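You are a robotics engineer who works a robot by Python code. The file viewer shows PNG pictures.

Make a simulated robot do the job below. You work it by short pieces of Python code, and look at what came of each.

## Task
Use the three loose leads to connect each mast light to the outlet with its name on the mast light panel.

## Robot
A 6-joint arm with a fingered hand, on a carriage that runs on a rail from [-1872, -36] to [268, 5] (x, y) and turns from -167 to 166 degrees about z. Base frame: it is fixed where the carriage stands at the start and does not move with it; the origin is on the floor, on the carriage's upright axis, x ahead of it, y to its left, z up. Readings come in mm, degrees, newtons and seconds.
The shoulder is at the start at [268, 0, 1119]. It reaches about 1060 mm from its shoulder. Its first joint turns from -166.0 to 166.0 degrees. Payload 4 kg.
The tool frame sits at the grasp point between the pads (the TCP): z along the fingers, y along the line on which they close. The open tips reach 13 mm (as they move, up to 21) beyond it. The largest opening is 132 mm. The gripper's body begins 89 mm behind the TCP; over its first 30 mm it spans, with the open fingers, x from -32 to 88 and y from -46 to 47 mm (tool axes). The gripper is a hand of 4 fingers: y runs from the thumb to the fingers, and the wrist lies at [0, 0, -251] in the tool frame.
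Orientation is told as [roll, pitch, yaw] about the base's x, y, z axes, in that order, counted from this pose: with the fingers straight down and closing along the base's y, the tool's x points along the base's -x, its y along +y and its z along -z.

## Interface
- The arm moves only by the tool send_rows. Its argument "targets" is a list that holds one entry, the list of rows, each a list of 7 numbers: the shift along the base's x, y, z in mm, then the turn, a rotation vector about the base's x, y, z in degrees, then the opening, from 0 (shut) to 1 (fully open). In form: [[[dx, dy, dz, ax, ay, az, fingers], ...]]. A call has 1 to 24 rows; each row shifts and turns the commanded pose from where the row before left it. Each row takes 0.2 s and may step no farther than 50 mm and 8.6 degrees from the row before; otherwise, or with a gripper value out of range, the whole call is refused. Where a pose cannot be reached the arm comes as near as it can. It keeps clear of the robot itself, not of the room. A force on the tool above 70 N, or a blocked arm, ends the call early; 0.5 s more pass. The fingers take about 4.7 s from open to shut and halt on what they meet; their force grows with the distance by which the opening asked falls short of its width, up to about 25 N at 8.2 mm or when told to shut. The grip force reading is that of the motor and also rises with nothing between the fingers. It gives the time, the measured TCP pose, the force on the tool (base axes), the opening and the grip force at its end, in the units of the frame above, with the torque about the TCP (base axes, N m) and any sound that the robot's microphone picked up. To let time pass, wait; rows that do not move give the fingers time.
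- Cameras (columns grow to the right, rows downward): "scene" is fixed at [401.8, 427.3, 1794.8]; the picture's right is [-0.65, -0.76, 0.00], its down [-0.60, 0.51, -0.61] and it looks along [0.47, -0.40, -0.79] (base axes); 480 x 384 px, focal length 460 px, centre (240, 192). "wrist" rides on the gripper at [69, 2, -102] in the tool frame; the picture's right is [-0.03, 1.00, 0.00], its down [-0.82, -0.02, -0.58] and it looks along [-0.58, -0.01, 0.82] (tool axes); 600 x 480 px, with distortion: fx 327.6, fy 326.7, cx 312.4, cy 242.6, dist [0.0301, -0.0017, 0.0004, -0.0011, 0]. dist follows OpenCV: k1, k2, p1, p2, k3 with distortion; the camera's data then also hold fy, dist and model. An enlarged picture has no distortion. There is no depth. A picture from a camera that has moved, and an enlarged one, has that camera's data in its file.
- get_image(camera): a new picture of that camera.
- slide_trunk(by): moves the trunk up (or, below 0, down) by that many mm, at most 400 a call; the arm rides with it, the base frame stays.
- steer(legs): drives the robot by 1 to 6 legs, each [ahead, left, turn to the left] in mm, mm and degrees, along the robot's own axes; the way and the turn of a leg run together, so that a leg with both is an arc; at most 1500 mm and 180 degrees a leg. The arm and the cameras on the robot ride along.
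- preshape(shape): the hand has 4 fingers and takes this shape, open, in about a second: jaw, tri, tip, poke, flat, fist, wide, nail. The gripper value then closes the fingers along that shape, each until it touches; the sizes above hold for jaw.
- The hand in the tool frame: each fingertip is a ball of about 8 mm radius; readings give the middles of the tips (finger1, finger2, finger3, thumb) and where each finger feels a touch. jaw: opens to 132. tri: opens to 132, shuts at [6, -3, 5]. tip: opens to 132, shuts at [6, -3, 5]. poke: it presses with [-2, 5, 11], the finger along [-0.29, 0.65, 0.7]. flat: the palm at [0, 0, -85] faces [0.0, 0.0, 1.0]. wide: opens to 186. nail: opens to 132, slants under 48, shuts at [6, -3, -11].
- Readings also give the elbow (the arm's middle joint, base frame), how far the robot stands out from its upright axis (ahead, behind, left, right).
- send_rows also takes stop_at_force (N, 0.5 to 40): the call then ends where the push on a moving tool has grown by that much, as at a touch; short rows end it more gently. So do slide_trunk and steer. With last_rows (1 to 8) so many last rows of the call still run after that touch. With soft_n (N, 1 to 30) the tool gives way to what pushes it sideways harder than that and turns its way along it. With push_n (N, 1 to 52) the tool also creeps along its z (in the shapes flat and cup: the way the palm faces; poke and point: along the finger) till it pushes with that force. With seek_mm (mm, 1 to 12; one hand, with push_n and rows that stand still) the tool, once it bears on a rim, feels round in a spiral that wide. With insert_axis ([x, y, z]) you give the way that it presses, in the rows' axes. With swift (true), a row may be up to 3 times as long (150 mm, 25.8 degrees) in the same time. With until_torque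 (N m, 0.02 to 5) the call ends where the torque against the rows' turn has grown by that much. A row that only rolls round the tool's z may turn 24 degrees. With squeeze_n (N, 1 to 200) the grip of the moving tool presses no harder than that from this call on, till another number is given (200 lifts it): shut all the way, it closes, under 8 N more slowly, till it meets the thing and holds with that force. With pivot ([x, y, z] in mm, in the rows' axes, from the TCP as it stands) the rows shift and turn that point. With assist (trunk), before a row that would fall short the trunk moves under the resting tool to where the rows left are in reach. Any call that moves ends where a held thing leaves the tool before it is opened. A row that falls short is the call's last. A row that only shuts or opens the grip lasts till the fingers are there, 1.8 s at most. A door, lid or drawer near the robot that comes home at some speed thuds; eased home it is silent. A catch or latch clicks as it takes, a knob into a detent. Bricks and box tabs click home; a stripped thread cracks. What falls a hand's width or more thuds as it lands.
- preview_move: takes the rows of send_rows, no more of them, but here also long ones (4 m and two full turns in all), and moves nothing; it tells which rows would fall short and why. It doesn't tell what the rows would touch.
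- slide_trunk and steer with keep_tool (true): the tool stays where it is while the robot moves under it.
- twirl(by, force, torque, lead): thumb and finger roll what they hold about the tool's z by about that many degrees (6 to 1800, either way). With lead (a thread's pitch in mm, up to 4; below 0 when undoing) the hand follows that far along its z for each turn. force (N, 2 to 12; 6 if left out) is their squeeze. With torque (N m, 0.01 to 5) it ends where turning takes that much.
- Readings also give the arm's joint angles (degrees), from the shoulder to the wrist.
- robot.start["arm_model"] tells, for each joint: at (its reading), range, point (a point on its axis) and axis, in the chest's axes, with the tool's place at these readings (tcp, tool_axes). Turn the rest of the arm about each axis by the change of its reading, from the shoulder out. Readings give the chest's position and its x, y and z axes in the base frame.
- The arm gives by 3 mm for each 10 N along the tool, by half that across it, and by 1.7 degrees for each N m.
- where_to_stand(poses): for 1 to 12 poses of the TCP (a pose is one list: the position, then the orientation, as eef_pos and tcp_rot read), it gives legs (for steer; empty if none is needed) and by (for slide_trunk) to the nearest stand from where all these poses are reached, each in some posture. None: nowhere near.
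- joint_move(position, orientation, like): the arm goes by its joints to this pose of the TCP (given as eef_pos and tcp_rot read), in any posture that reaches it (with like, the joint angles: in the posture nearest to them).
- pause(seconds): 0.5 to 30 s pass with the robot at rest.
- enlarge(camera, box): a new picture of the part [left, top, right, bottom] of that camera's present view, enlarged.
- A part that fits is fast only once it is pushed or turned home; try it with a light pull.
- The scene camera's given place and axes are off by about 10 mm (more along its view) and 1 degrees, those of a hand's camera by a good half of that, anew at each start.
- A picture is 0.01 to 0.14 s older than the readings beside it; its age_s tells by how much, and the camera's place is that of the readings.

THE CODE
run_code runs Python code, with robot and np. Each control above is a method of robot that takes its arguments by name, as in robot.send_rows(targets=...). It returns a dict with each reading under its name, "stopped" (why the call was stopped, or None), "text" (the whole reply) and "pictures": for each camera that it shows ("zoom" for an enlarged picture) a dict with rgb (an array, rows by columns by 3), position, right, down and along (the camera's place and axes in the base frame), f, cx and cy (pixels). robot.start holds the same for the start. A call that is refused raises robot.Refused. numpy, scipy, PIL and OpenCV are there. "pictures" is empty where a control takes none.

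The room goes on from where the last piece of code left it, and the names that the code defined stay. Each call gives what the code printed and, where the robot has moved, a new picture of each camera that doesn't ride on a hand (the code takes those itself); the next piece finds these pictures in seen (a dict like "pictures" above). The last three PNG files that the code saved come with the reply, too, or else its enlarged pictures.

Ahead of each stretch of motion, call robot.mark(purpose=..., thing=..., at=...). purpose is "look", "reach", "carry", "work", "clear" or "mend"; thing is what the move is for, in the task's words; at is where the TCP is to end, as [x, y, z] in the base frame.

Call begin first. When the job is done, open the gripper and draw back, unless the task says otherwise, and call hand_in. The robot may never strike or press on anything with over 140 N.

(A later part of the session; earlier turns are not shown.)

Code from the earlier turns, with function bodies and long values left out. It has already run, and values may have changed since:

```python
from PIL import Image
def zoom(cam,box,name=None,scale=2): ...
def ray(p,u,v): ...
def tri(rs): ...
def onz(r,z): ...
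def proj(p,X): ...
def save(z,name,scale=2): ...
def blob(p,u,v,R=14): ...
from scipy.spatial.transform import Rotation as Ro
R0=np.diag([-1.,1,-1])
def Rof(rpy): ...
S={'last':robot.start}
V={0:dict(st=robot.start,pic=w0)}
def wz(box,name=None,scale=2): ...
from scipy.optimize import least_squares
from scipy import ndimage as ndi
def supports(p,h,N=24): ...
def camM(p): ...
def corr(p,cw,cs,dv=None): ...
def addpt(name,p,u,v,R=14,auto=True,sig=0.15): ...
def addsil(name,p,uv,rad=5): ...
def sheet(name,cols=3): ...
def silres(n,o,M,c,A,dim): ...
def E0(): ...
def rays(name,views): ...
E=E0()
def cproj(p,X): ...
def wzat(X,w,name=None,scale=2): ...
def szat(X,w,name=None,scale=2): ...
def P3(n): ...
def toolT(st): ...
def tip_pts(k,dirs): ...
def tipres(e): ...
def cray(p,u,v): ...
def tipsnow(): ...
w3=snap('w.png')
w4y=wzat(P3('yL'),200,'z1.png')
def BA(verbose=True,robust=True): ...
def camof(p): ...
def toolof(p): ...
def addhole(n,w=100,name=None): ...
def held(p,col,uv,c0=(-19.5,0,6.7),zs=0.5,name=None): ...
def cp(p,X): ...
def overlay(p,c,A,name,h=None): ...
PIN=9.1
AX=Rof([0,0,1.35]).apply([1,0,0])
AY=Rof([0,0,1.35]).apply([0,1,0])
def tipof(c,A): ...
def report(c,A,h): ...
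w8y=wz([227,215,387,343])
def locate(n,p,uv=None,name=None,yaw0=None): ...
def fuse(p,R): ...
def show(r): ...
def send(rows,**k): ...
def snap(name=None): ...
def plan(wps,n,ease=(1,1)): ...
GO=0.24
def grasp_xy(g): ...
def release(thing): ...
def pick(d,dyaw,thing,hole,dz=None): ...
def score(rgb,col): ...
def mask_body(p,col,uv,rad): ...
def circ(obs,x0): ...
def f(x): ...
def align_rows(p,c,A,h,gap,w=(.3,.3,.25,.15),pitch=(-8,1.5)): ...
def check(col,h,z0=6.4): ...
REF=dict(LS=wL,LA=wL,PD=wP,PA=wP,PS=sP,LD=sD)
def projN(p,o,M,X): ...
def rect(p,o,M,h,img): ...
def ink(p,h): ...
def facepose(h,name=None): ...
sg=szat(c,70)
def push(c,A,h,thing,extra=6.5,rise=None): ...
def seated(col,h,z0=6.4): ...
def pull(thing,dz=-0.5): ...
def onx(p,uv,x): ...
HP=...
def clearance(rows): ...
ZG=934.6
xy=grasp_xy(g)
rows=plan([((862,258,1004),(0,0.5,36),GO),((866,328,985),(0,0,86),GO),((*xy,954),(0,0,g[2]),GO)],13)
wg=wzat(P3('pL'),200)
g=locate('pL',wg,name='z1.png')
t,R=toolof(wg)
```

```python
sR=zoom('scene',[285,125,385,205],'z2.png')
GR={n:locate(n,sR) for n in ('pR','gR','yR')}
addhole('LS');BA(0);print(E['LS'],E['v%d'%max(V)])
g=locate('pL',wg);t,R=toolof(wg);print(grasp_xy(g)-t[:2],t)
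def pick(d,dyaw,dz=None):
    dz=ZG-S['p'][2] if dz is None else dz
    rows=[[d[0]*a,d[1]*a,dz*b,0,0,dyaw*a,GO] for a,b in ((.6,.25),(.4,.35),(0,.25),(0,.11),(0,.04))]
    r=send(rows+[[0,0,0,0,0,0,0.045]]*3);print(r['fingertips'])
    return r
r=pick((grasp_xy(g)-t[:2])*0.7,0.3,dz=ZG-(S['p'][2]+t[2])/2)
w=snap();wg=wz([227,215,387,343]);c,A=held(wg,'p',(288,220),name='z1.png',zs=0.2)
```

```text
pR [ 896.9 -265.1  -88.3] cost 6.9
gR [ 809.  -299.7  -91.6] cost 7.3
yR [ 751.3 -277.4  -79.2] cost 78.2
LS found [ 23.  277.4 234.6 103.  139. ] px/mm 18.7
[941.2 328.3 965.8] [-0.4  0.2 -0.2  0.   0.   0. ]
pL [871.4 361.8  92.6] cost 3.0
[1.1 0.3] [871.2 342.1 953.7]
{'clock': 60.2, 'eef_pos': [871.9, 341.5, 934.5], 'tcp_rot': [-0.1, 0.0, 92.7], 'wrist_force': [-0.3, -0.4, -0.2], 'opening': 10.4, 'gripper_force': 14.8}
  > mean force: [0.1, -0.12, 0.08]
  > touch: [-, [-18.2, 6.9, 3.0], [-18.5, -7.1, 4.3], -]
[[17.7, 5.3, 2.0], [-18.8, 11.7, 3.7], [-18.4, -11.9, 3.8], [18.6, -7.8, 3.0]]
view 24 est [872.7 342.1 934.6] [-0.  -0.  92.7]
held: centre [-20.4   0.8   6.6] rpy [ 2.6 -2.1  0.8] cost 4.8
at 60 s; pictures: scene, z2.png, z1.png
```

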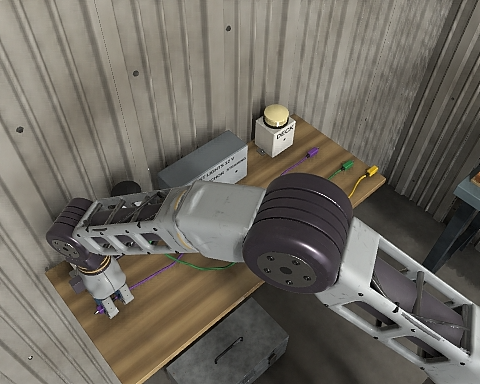

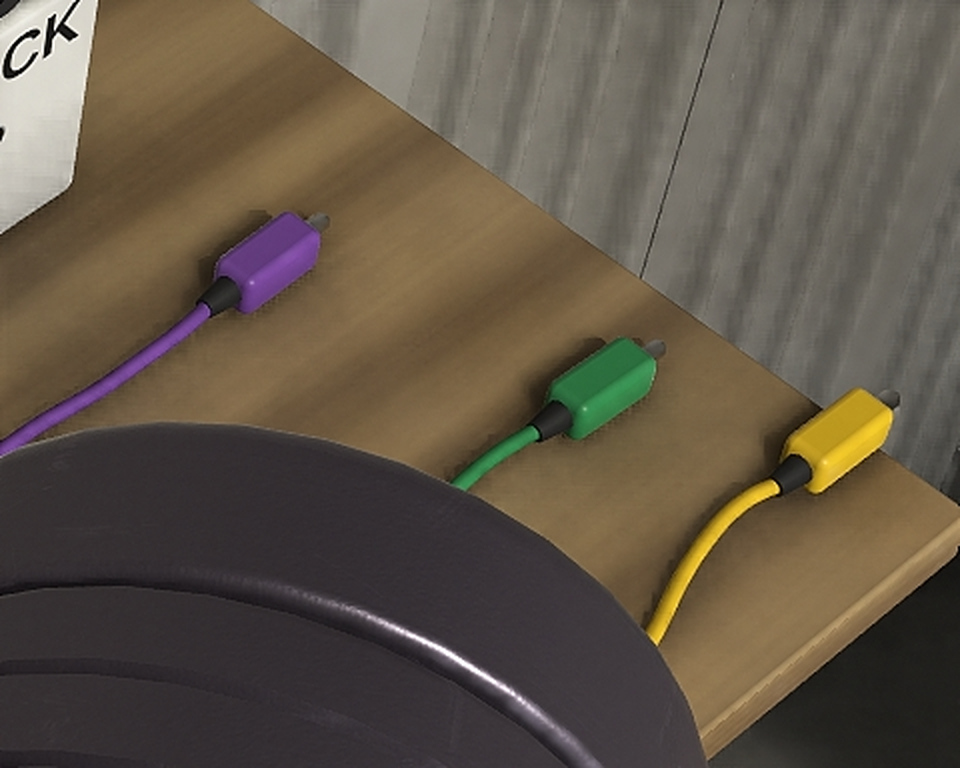

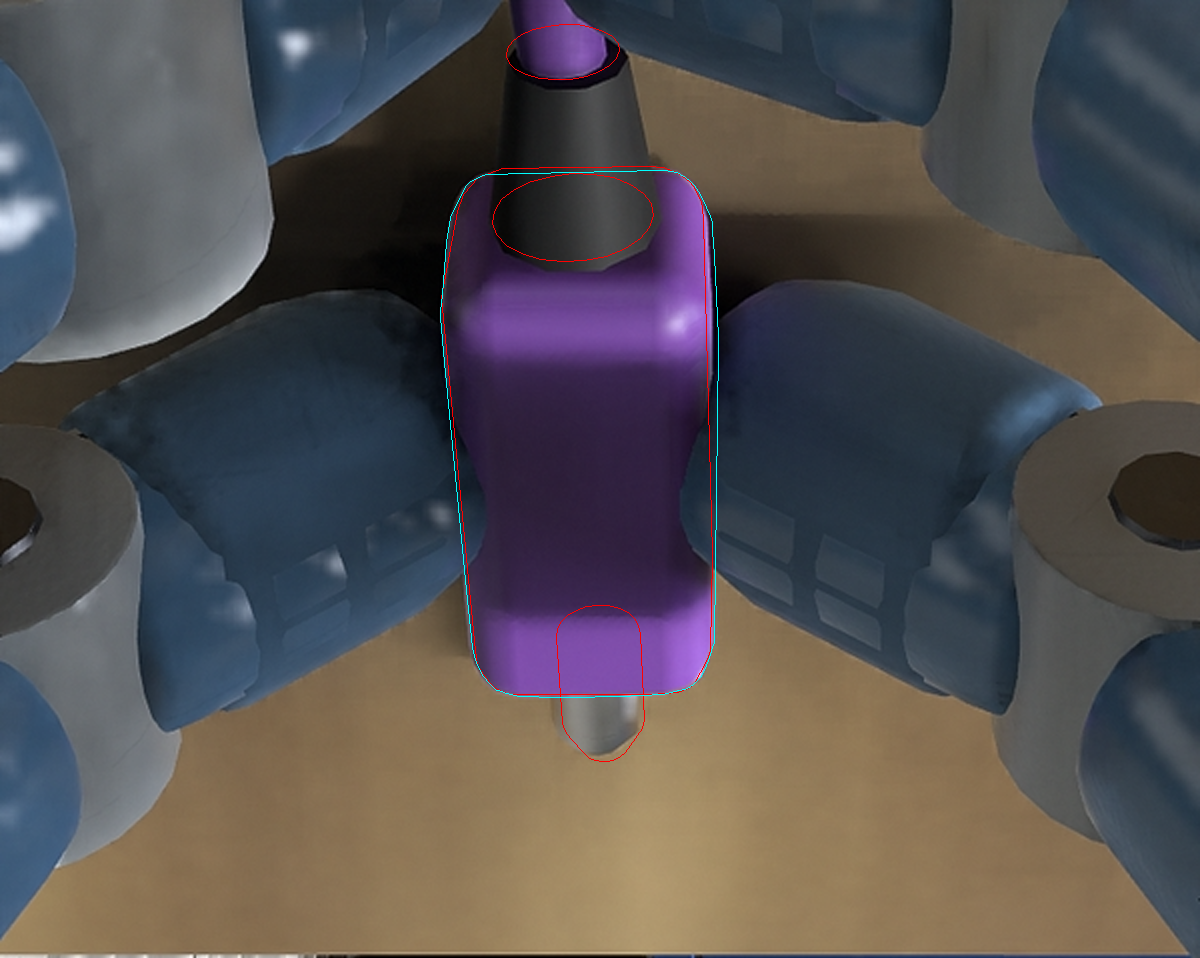

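```python
def held(p,col,uv,c0=(-19.5,0,6.7),zs=0.3,name=None):
    h=mask_body(p,col,uv,4);n=supports(p,h,48);o,M=camof(p);t,R=toolof(p)
    arc=[]
    def f(x,rb=True):
        A=R@R0@Rof(x[3:6]).as_matrix();c=t+R@x[:3];q=silres(n,o,M,c,A,E['dim'])+x[6]
        ex=[(projN(p,o,M,c+A@[-E['dim'][0]/2,0,4.3-x[6]])[1]-a)/0.6 for a in arc]
        return np.r_[np.sign(q)*np.sqrt(np.log1p((q/0.25)**2)) if rb else q/.3,(x[2]-c0[2])/zs,x[3:6]/[5,5,10],x[6]/.2,ex]
    s=least_squares(f,least_squares(f,np.r_[c0,0,0,0.,0],args=(False,)).x);x=s.x
    c=t+R@x[:3];A=R@R0@Rof(x[3:6]).as_matrix();u,v=projN(p,o,M,c+A@[-E['dim'][0]/2,0,4.3])
    vv=np.arange(v-14,v+14,.25);pr=np.mean([ndi.map_coordinates(score(p['rgb'],col),[vv,np.full_like(vv,u+k)],order=1) for k in range(-6,7,2)],0)
    arc.append(vv[np.argmax(pr>(pr[:12].mean()+pr[-12:].mean())/2)])
    s=least_squares(f,x);x=s.x;print('held: centre',x[:3],'rpy',x[3:6],'grow',round(x[6],2),'cost',round(s.cost,1))
    c=t+R@x[:3];A=R@R0@Rof(x[3:6]).as_matrix();S['hx']=x
    if name: overlay(p,c,A,name,h)
    return c,A
held(w4y,'y',(297,240));held(w8y,'y',(288,220));held(wg,'p',(288,220))
def prepose(h,gap=9):
    x=S['hx'];rpy=np.array([0,np.clip(-x[4],-6,1.5),1.35-x[5]])
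    tip=x[:3]+R0@Rof(x[3:6]).apply([E['dim'][0]/2+PIN,0,0])
    return E[h]-gap*AX-Rof(rpy).apply(R0@tip),rpy
pp,rpy=prepose('LS');print(pp,rpy)
p0=S['p']
rows=[[0,0,0,0,0,0,0]]+plan([(p0+[-1,-1,16],(0,0,92),0),((866,334,970),(0,0,62),0),((870,329,974),(0,rpy[1]*.7,20),0),(pp,rpy,0)],16)
assert clearance(rows)>4
robot.mark(purpose='carry',thing='left plug of the purple lead',at=[float(x) for x in pp])
r=send(rows)
w=snap('w.png');facepose('LS');wg=wz([227,225,387,353]);c,A=held(wg,'p',(288,190),c0=(-19.5,0,6.5),name='z1.png');report(c,A,'LS');print(cp(wg,E['LS'])*2)
sg=szat(c,70);overlay(sg,c,A,'z2.png')
```

```text
held: centre [-18.5   1.2   6.7] rpy [-0.4 -0.1 -0.3] grow -0.01 cost 2.4
held: centre [-19.1   0.1   6.7] rpy [1.1 1.6 1.2] grow -0.05 cost 1.0
held: centre [-20.5   0.8   6.7] rpy [0.7 0.4 0.3] grow 0.17 cost 2.8
[887.8 326.4 972.3] [ 0.  -0.4  1. ]
gap to the faces [6, 7, 8, 8, 7, 7, 7, 7, 9, 10, 13, 16, 20, 24, 26, 25, 24, 1, 0]
Traceback (most recent call last):
  File "code42", line 25, in <module>
    assert clearance(rows)>4
           ^^^^^^^^^^^^^^^^^
AssertionError
at 60 s; pictures: none, as the robot has not moved
```

```python
HP=np.delete(HP,4,0)
assert clearance(rows)>4
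robot.mark(purpose='carry',thing='left plug of the purple lead',at=[float(x) for x in pp])
r=send(rows)
def measure(col,h,z0=6.6):
    w=snap('w.png');facepose(h);wg=wz([227,225,387,353]);c,A=held(wg,col,(288,190),c0=(-19.5,0,z0),name='z1.png');report(c,A,h);print('hole predicted at',cp(wg,E[h])*2)
    sg=szat(c,70);overlay(sg,c,A,'z2.png');return wg,c,A
wg,c,A=measure('p','LS')
```

```text
gap to the faces [6, 7, 8, 8, 7, 7, 7, 7, 9, 10, 13, 16, 20, 24, 26, 25, 24, 22, 21]
{'clock': 64.5, 'eef_pos': [889.5, 326.0, 971.8], 'tcp_rot': [0.0, -0.4, 0.9], 'wrist_force': [0.3, -0.2, -0.2], 'opening': 8.9, 'gripper_force': 24.7}
  > touch: [-, [-18.4, 7.0, 4.2], [-18.0, -6.3, 3.6], -]
view 25 est [887.9 326.1 972.3] [ 0.  -0.4  1. ]
face fit [ 0.3  0.5 -0.9] rms 0.02 used 1.0
held: centre [-20.3   0.7   6.6] rpy [ 0.6 -0.2  0.4] grow 0.06 cost 0.8
tip-hole (along, left, up) [-10.04  -1.13  -0.04] plug rpy [ 0.65 -0.49  1.23]
hole predicted at [623.3 766.2]
at 64 s; pictures: scene, w.png, z1.png, z2.png
```

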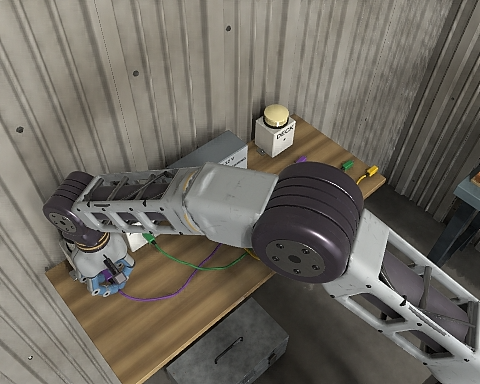

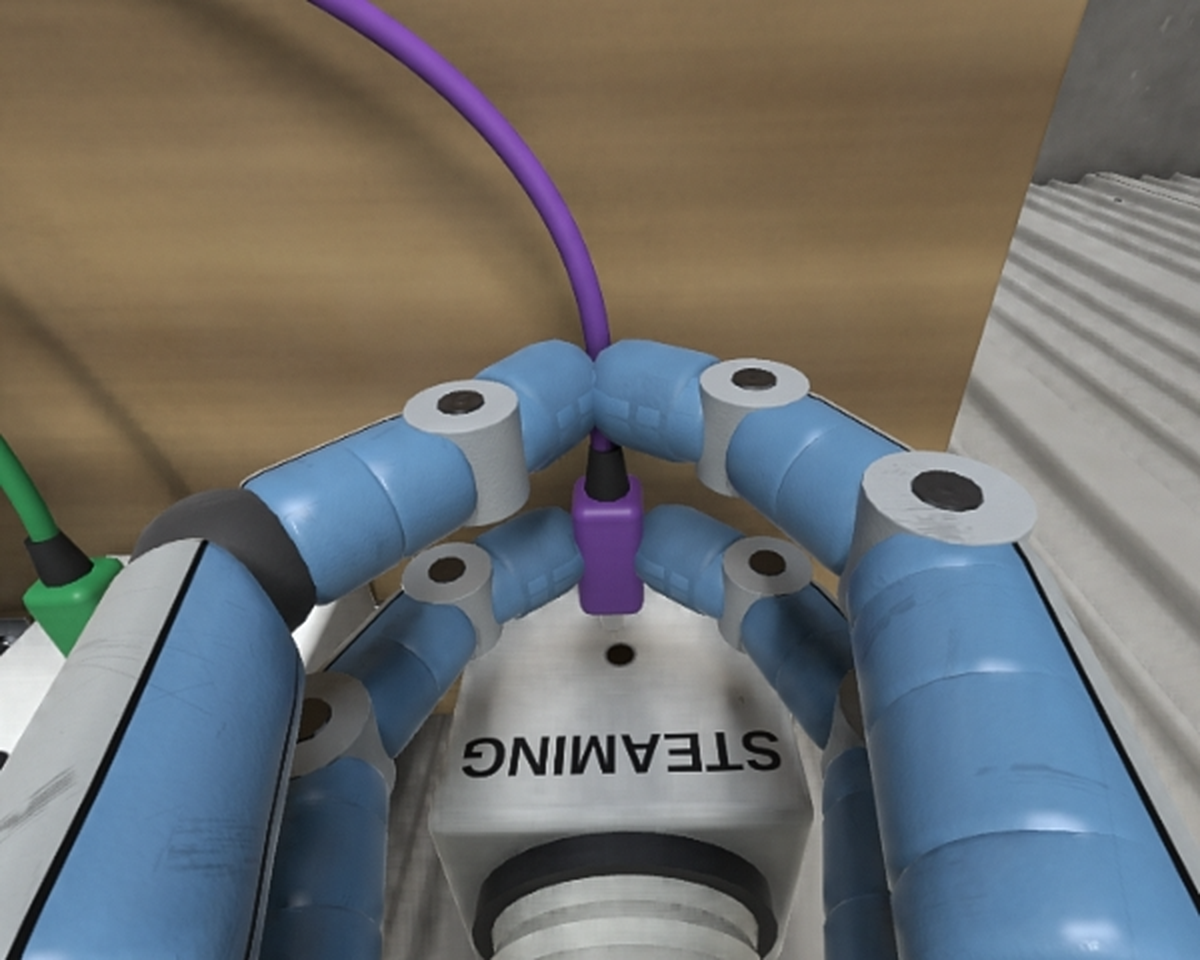

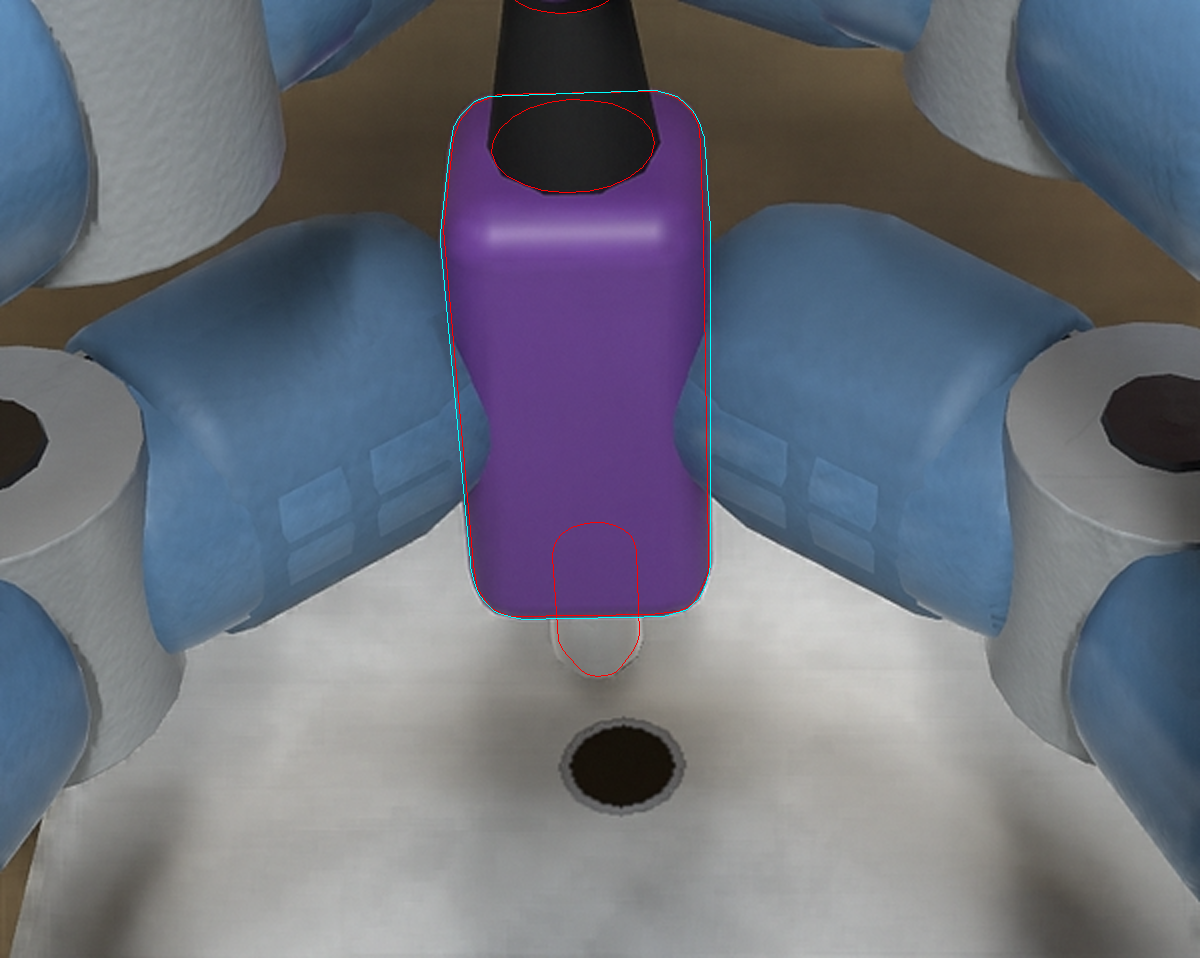

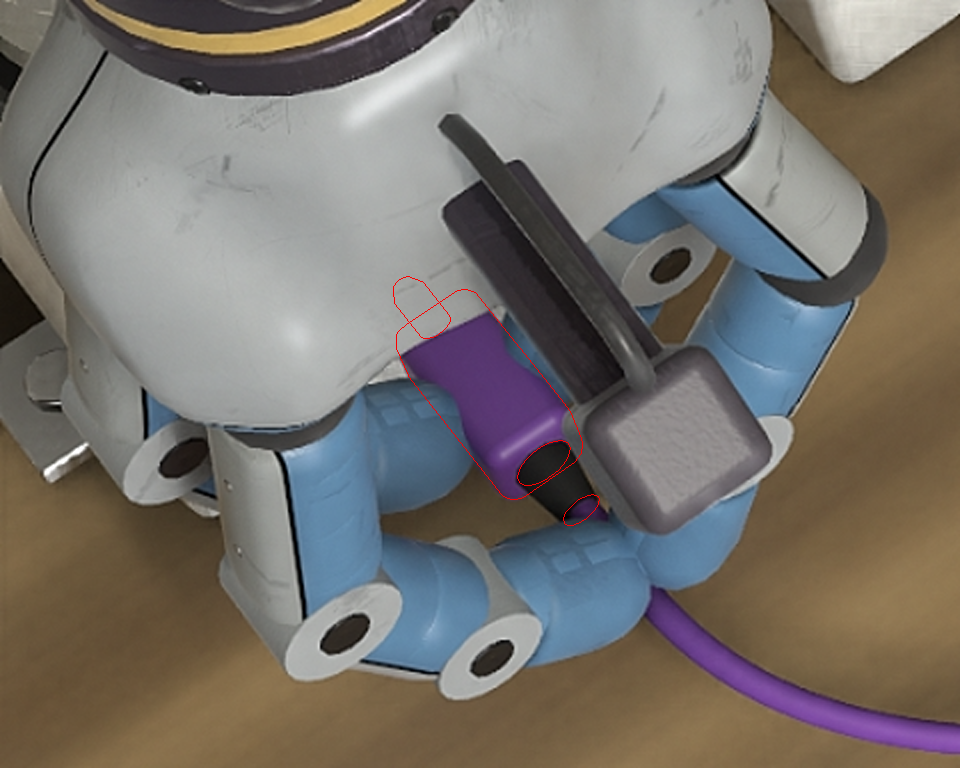

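```python
def push(c,A,h,thing,extra=6.5,rise=None):
    d=tipof(c,A)-E[h];gap=-d@AX
    pit=Ro.from_matrix(A).as_euler('xyz')[1]
    if rise is None: rise=-0.8*24*np.sin(pit)
    robot.mark(purpose='work',thing=thing,at=[float(x) for x in S['p']+AX*(gap+PIN)])
    Z=np.array([0,0,1.]);fix=-(d@AY)*AY-d[2]*Z
    a=max(gap-0.8,0.3);rest=gap+PIN+extra-a
    wts=np.array([1.6,1.8,2,2,2,2,1.8,1.5,1.1,.7]);wts*=rest/wts.sum();rz=np.array([0,0,.2,.3,.25,.15,.1,0,0,0])*rise
    first=[(.33,.6),(.4,.4),(.27,0)] if a>3 else [(1,1)]
    rows=[list(AX*a*k+fix*m)+[0,0,0,0] for k,m in first]+[list(AX*s+Z*z)+[0,0,0,0] for s,z in zip(wts,rz)]+[[0]*7]*2
    return send(rows,stop_at_force=22)
r=push(c,A,'LS','purple plug into the STEAMING light')
wg,c,A=seated('p','LS',6.6)
```

```text
{'clock': 67.6, 'eef_pos': [909.8, 327.3, 971.0], 'tcp_rot': [-0.2, 0.0, 0.9], 'wrist_force': [-14.6, -0.1, 0.5], 'opening': 8.8, 'gripper_force': 24.6}
  > mean force: [-15.07, -1.12, 1.21]
  > touch: [-, [-18.2, 7.0, 4.0], [-18.0, -6.6, 3.4], -]
  > heard: snap
view 26 est [913.5 327.8 972.5] [ 0.  -0.4  1. ]
face fit [-12.6  -0.7   8.3] rms 0.261 used 0.77
held: centre [-19.6   0.5   6.6] rpy [ 0.4 -1.1  0.3] grow 0.11 cost 0.9
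tip-hole (along, left, up) [-1.29 -1.38  8.25] plug rpy [ 0.26 -1.05  1.24]
at 68 s; pictures: scene, z1.png
```

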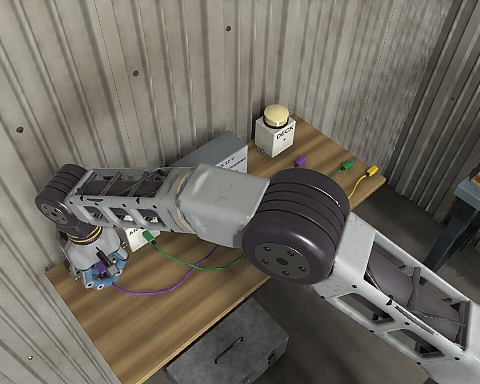

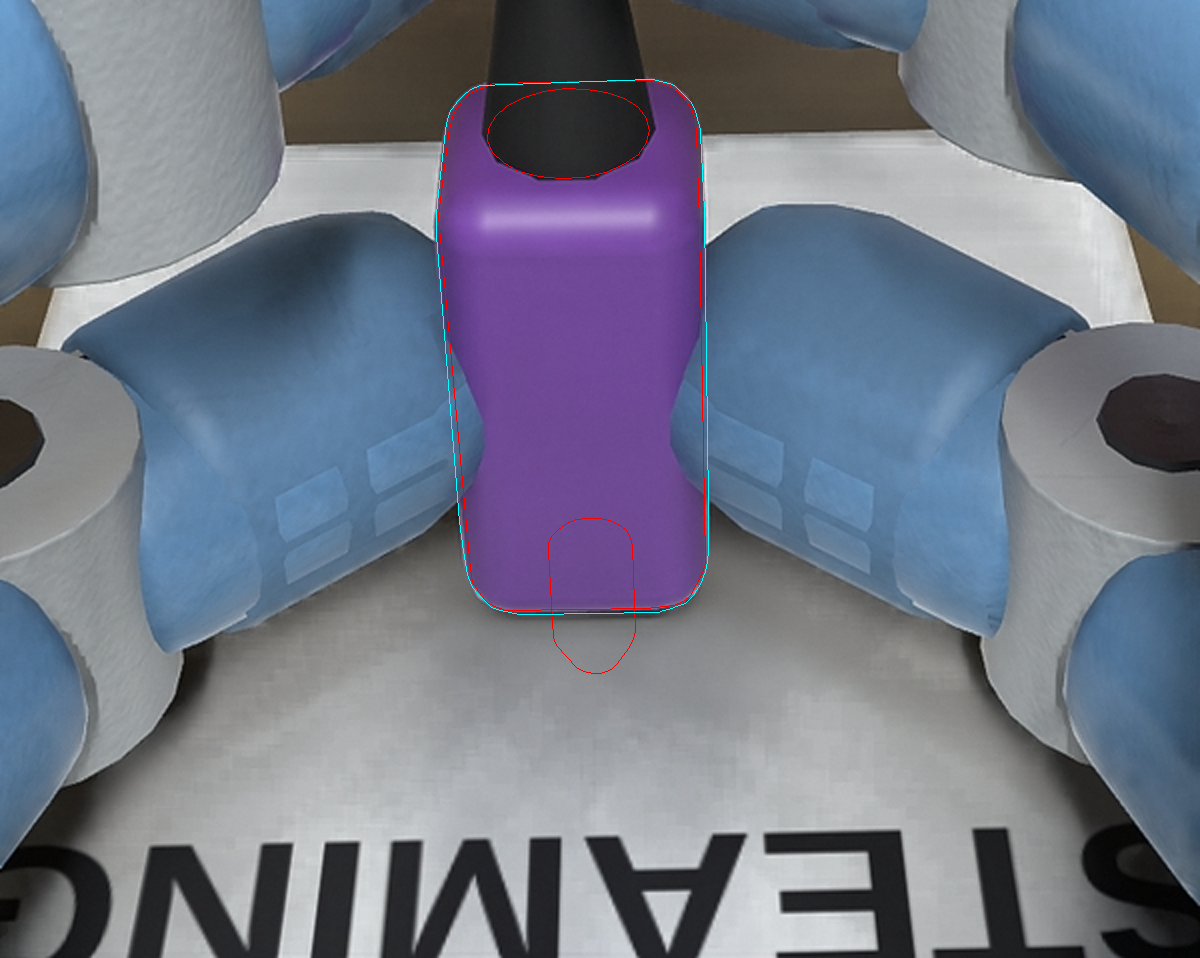

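```python
def pull(thing,dz=-0.3):
    F=np.array(S['last'].get('mean force',S['last']['wrist_force']));L=(-F[0]+2.8)*0.41
    robot.mark(purpose='work',thing='light pull on '+thing,at=[float(x) for x in S['p']-AX*L])
    v=-AX*L+np.array([0,0,dz])
    return send([list(v*s)+[0,0,0,0] for s in (.35,.3,.22,.13,0,0,0)])
def facepose(h,name=None):
    p=wzat(E[h]+[0,0,20],230);ref=REF[h]
    T=np.nan_to_num(rect(ref,*camof(ref),h,ink(ref,h)))
    o,M=corr(p,E['cw'],E['cs']);t,R=toolof(dict(p,view='none'))
    rv=0.5*(Rof(S['last']['tcp_rot'])*Ro.from_matrix(R@R0).inv()).as_rotvec(degrees=True);M=Ro.from_rotvec(rv,degrees=True).as_matrix()@M
    I=ink(p,h);a=p['rgb'].astype(np.float32);blue=((a[...,2]-a[...,0])/(a.sum(2)+1)>.1).astype(np.float32)
    bl=rect(p,o,M,h,blue);m=~ndi.binary_dilation(ndi.binary_opening(~(bl<.5),iterations=4),iterations=16)
    x=np.zeros(3)
    for sg_,pw in ((8,1),(4,.5),(2,.1)):
        Ts=ndi.gaussian_filter(T,sg_)
        s=least_squares(lambda x:np.r_[(ndi.gaussian_filter(np.nan_to_num(rect(p,o+x-10,M,h,I)),sg_)-Ts)[m][::3],(x-10)*pw],x+10,diff_step=3e-3);x=s.x-10
    E['v%d'%p['view']]=np.r_[x,rv];print('face fit',x,'rms',round(float(s.fun.std()),3),'used',m.mean().round(2))
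    if name:
        C=np.nan_to_num(rect(p,o+x,M,h,I));Image.fromarray((np.dstack([T,C,m*.4])[::-1,::-1]*255).astype(np.uint8)).resize((1083,363)).save(name)
r=pull('the purple plug in the STEAMING light')
wg,c,A=seated('p','LS',6.6)
sR=zoom('scene',[285,130,385,210],'z2.png')
GR={n:locate(n,sR,uv=((u-285)*4.8,(v-130)*4.8)) for n,(u,v) in (('pR',(300,162)),('gR',(347,165)),('yR',(372,171)))}
zoom('scene',[80,100,400,356],'z3.png');
```

```text
{'clock': 69.1, 'eef_pos': [908.7, 326.8, 972.6], 'tcp_rot': [0.1, -0.5, 0.9], 'wrist_force': [4.0, 0.4, -0.2], 'opening': 8.5, 'gripper_force': 25.6}
  > mean force: [3.52, 0.23, -0.51]
  > touch: [-, [-18.1, 7.2, 3.9], [-17.8, -6.6, 4.4], -]
view 27 est [906.1 327.6 972.2] [ 0.  -0.4  1. ]
face fit [-1.5  0.5  1.1] rms 0.125 used 0.8
held: centre [-20.5   0.7   6.6] rpy [-0.  -0.6  0.3] grow 0.09 cost 0.8
tip-hole (along, left, up) [ 8.97 -0.01  0.35] plug rpy [ 0.03 -1.13  1.28]
pR [ 894.2 -218.4  -81.2] cost 19.0
gR [ 808.6 -299.5  -91.6] cost 7.4
yR [ 756.5 -332.7  -89.5] cost 13.6
at 69 s; pictures: scene, z1.png, z2.png, z3.png
```

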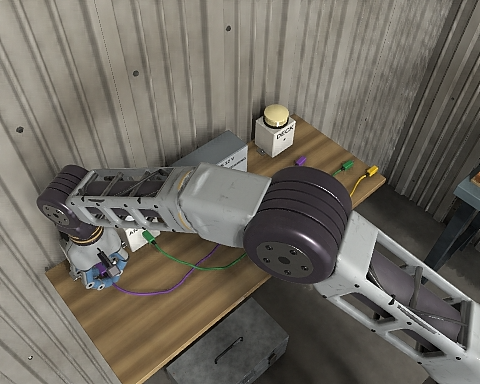

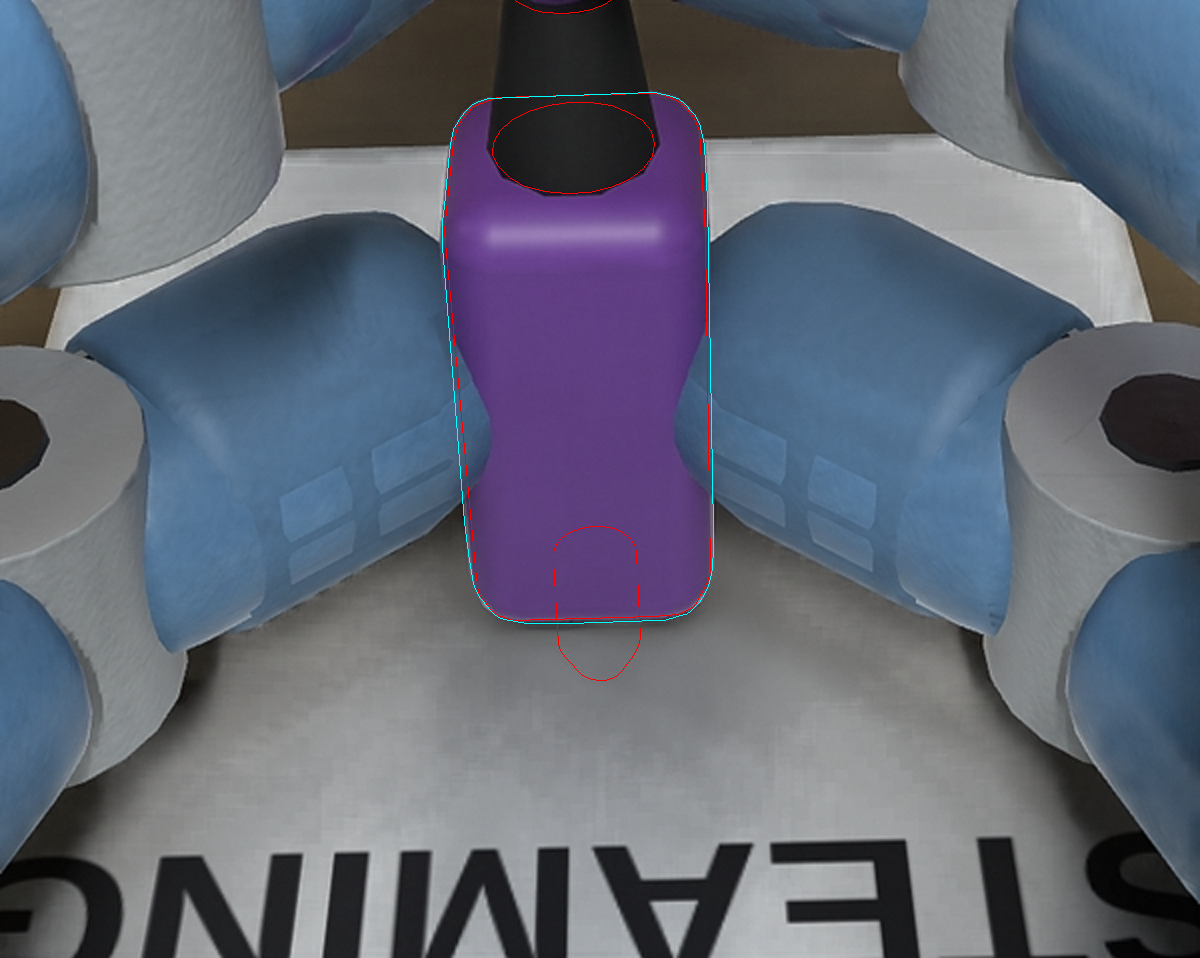

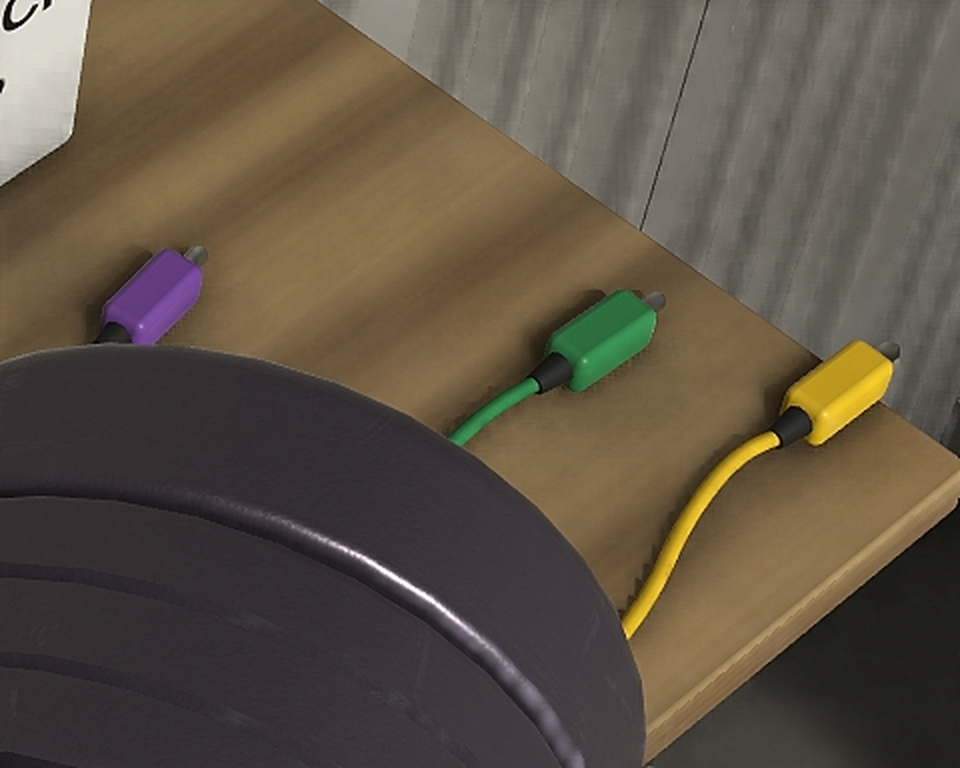

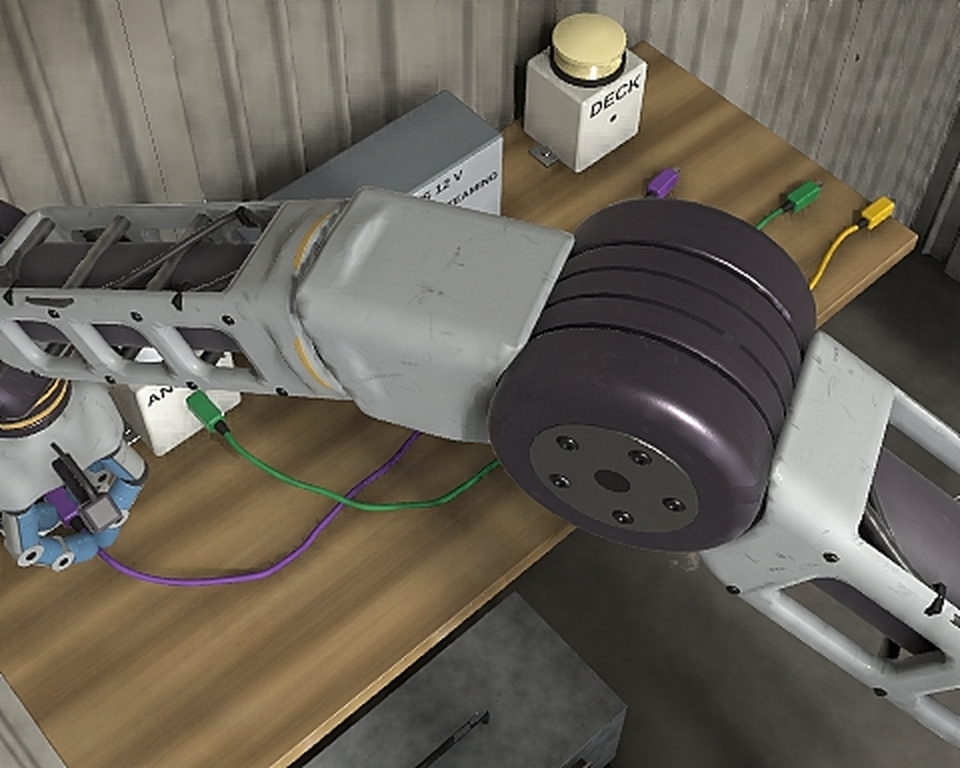

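```python
release('left plug of the purple lead')
g=GR['pR'].copy();g[2]=-81.5;xy=grasp_xy(g)+[-5,0]
HP=np.array([[x,y,-47] for x in(-29,29) for y in(-61,57)]+[[-32,-46,-90],[-32,47,-90],[88,-18,-100],[88,20,-100]],float)
rows=plan([((866,230,1018),(0,0,-15),GO),((872,-120,1010),(0,0,-76),GO),((xy[0]-2,xy[1]+6,978),(0,0,g[2]),GO),((*xy,956),(0,0,g[2]),GO)],18)
assert clearance(rows)>4
robot.mark(purpose='reach',thing='right plug of the purple lead',at=[float(xy[0]),float(xy[1]),ZG])
r=send(rows)
def lookplug(n,g):
    w=snap('w.png');X=np.r_[g[:2],E['zp']];p=wzat(X,200);g=locate(n,p,uv=cproj(p,X),name='z1.png',yaw0=g[2]);t,R=toolof(p);print('to go',grasp_xy(g)-t[:2],t,tipsnow());return p,g,t
wg,g,t=lookplug('pR',g)
zoom('scene',[80,100,400,356],'z3.png');
```

```text
{'clock': 71.6, 'eef_pos': [893.7, 328.8, 1003.6], 'tcp_rot': [0.0, -0.4, 0.8], 'wrist_force': [0.2, -0.5, 0.5], 'opening': 30.9, 'gripper_force': 0.0}
gap to the faces [21, 25, 31, 34, 30, 26, 22, 19, 17, 16, 16, 17, 17, 15, 11, 8, 7, 7]
{'clock': 75.7, 'eef_pos': [886.0, -198.6, 955.8], 'tcp_rot': [0.2, -0.1, -81.3], 'wrist_force': [0.0, -0.7, -0.9], 'opening': 31.0, 'gripper_force': 0.1}
view 28 est [ 885.7 -199.1  955.9] [  0.1  -0.  -81.4]
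pR [ 893.3 -219.   -80.3] cost 1.9
to go [ 5.4 -0.1] [ 884.6 -199.6  955.8] [[ 908. -178.  950.]
 [ 913. -213.  949.]
 [ 866. -221.  949.]
 [ 860. -185.  950.]]
at 76 s; pictures: scene, w.png, z1.png, z3.png
```

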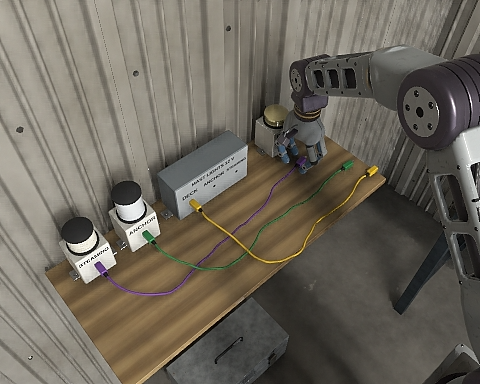

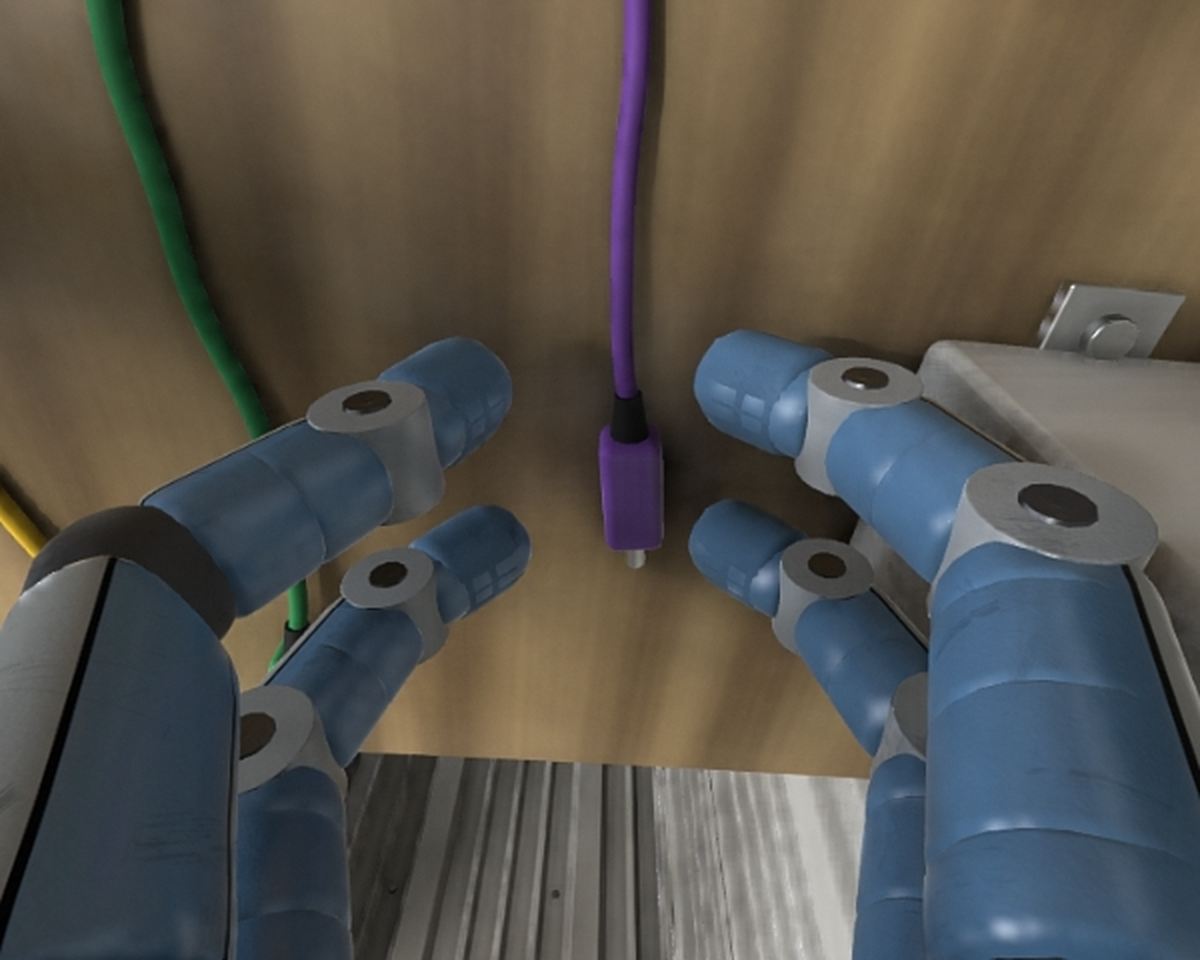

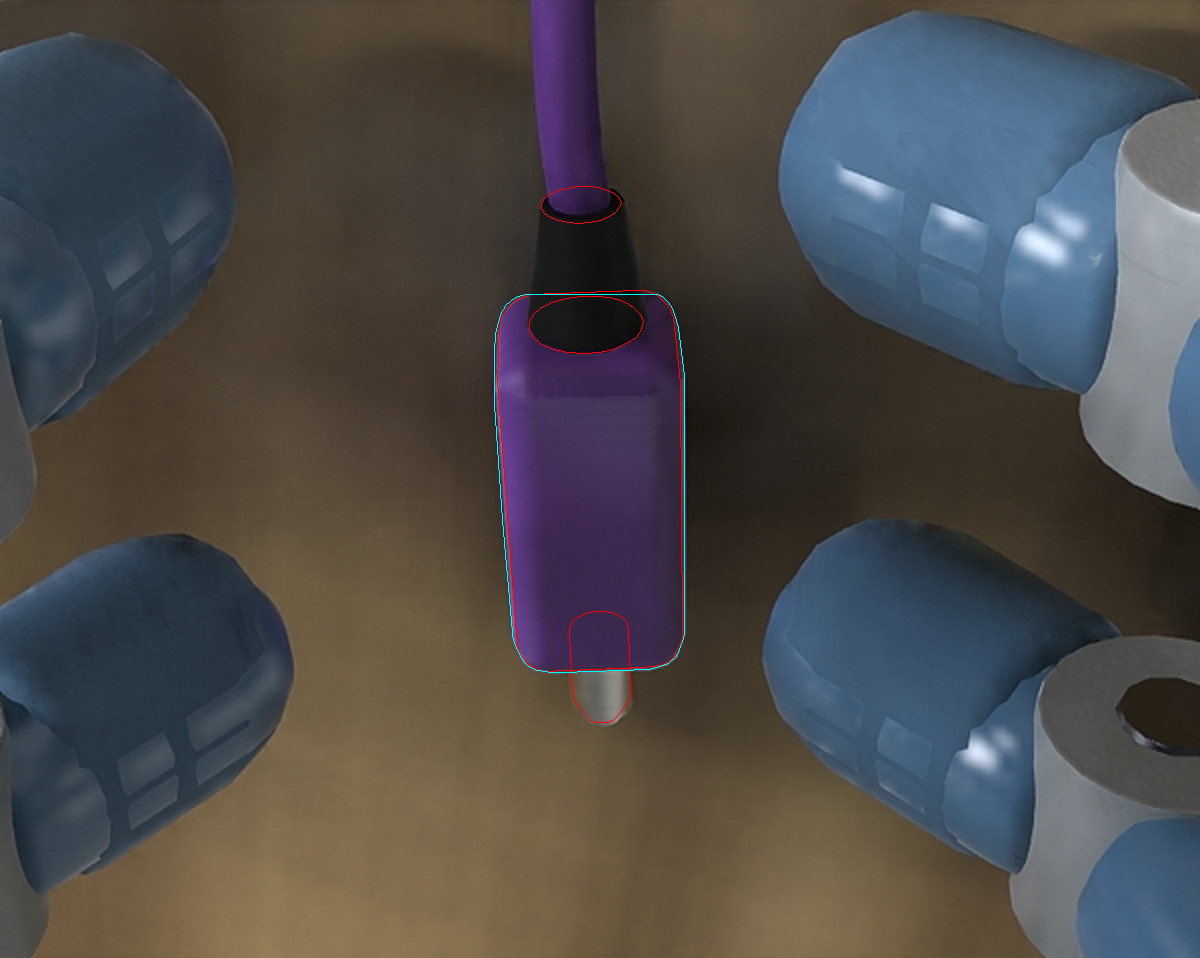

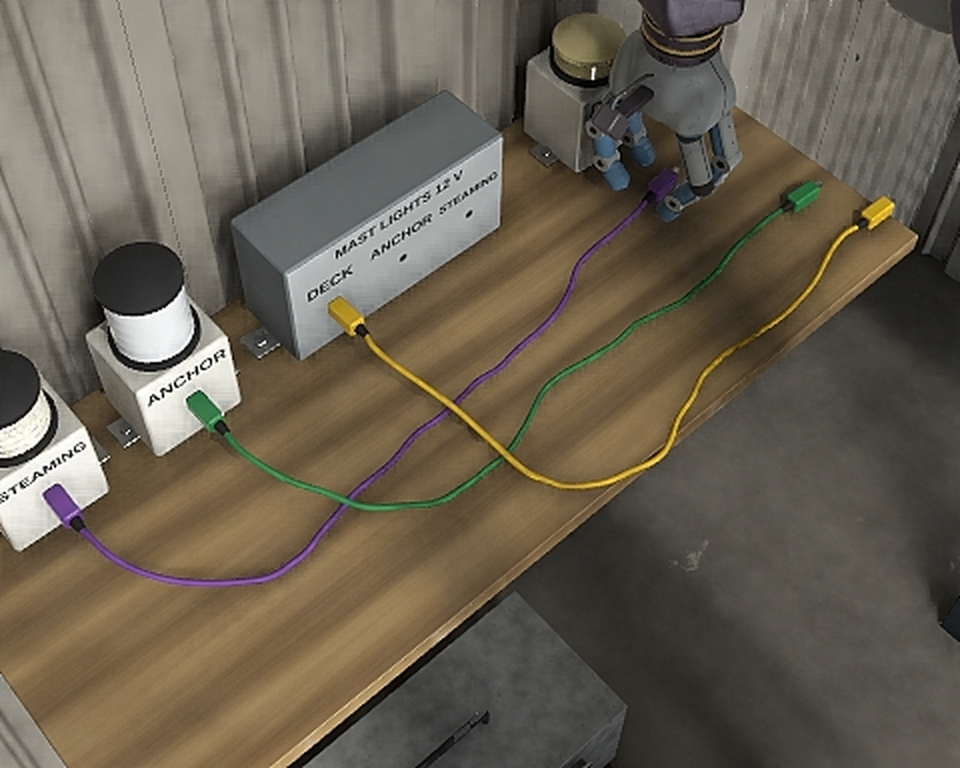

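```python
r=pick((1.4,0.0),0.9,dz=ZG-955.7)
w=snap();wg=wz([227,215,387,343]);c,A=held(wg,'p',(288,220),name='z1.png',zs=0.2);print(tipsnow())
```

```text
{'clock': 78.4, 'eef_pos': [888.2, -196.9, 935.0], 'tcp_rot': [0.3, -0.1, -80.5], 'wrist_force': [0.4, -0.3, 3.3], 'opening': 6.4, 'gripper_force': 0.1}
  > mean force: [0.1, 0.29, 2.73]
  > touch: [-, [-18.5, 8.0, 9.8], [-18.5, -8.7, 9.2], -]
[[18.1, 11.0, 5.9], [-18.6, 12.8, 6.0], [-17.9, -12.5, 6.0], [18.3, -10.9, 5.3]]
view 29 est [ 887.4 -198.7  935.3] [  0.2  -0.1 -80.5]
held: centre [-19.5   0.5   6.7] rpy [ 3.7 -0.   0.1] grow -0.0 cost 4.5
[[ 896. -180.  928.]
 [ 904. -215.  928.]
 [ 878. -219.  928.]
 [ 874. -183.  929.]]
at 78 s; pictures: scene, z1.png
```

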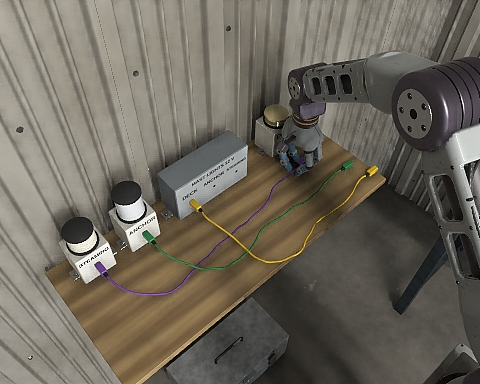

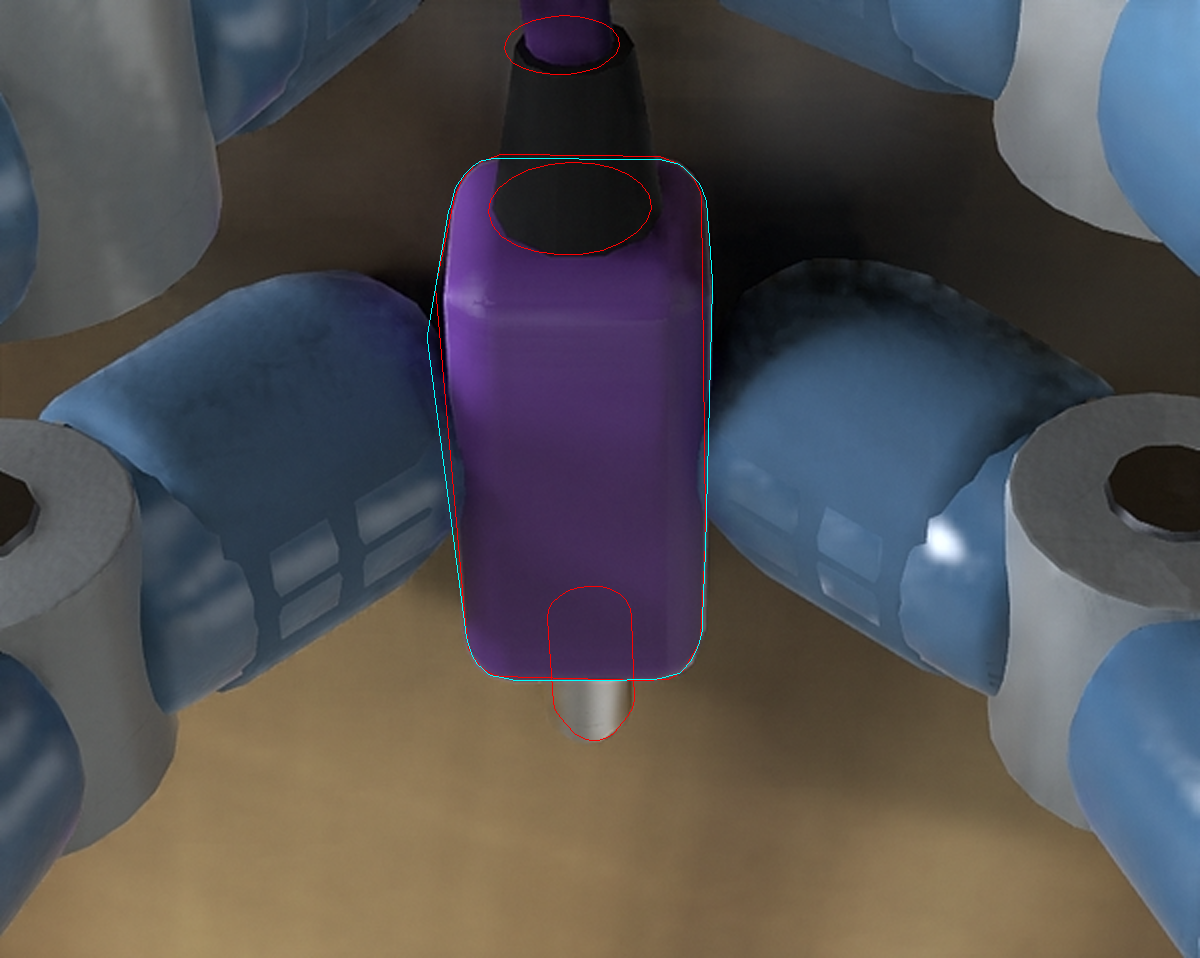

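```python
r=send([[0]*7]*2);print(r['fingertips'])
w=snap();wg=wz([227,215,387,343]);c,A=held(wg,'p',(288,220),name='z1.png',zs=0.2)
```

```text
{'clock': 79.6, 'eef_pos': [888.2, -196.8, 934.8], 'tcp_rot': [0.4, 0.0, -80.5], 'wrist_force': [0.2, 0.2, 2.9], 'opening': 0.0, 'gripper_force': 25.3}
  > mean force: [0.34, 0.22, 3.09]
  > touch: [-, [-17.7, 7.2, 5.3], [-17.8, -7.0, 4.9], -]
[[18.2, 3.7, 5.5], [-18.9, 12.4, 5.0], [-17.6, -10.8, 5.6], [18.3, -5.5, 4.9]]
view 30 est [ 887.6 -198.5  935.4] [  0.3  -0.  -80.5]
held: centre [-20.7   0.9   6.7] rpy [ 3.5 -4.9  1.1] grow 0.12 cost 10.1
at 80 s; pictures: scene, z1.png
```

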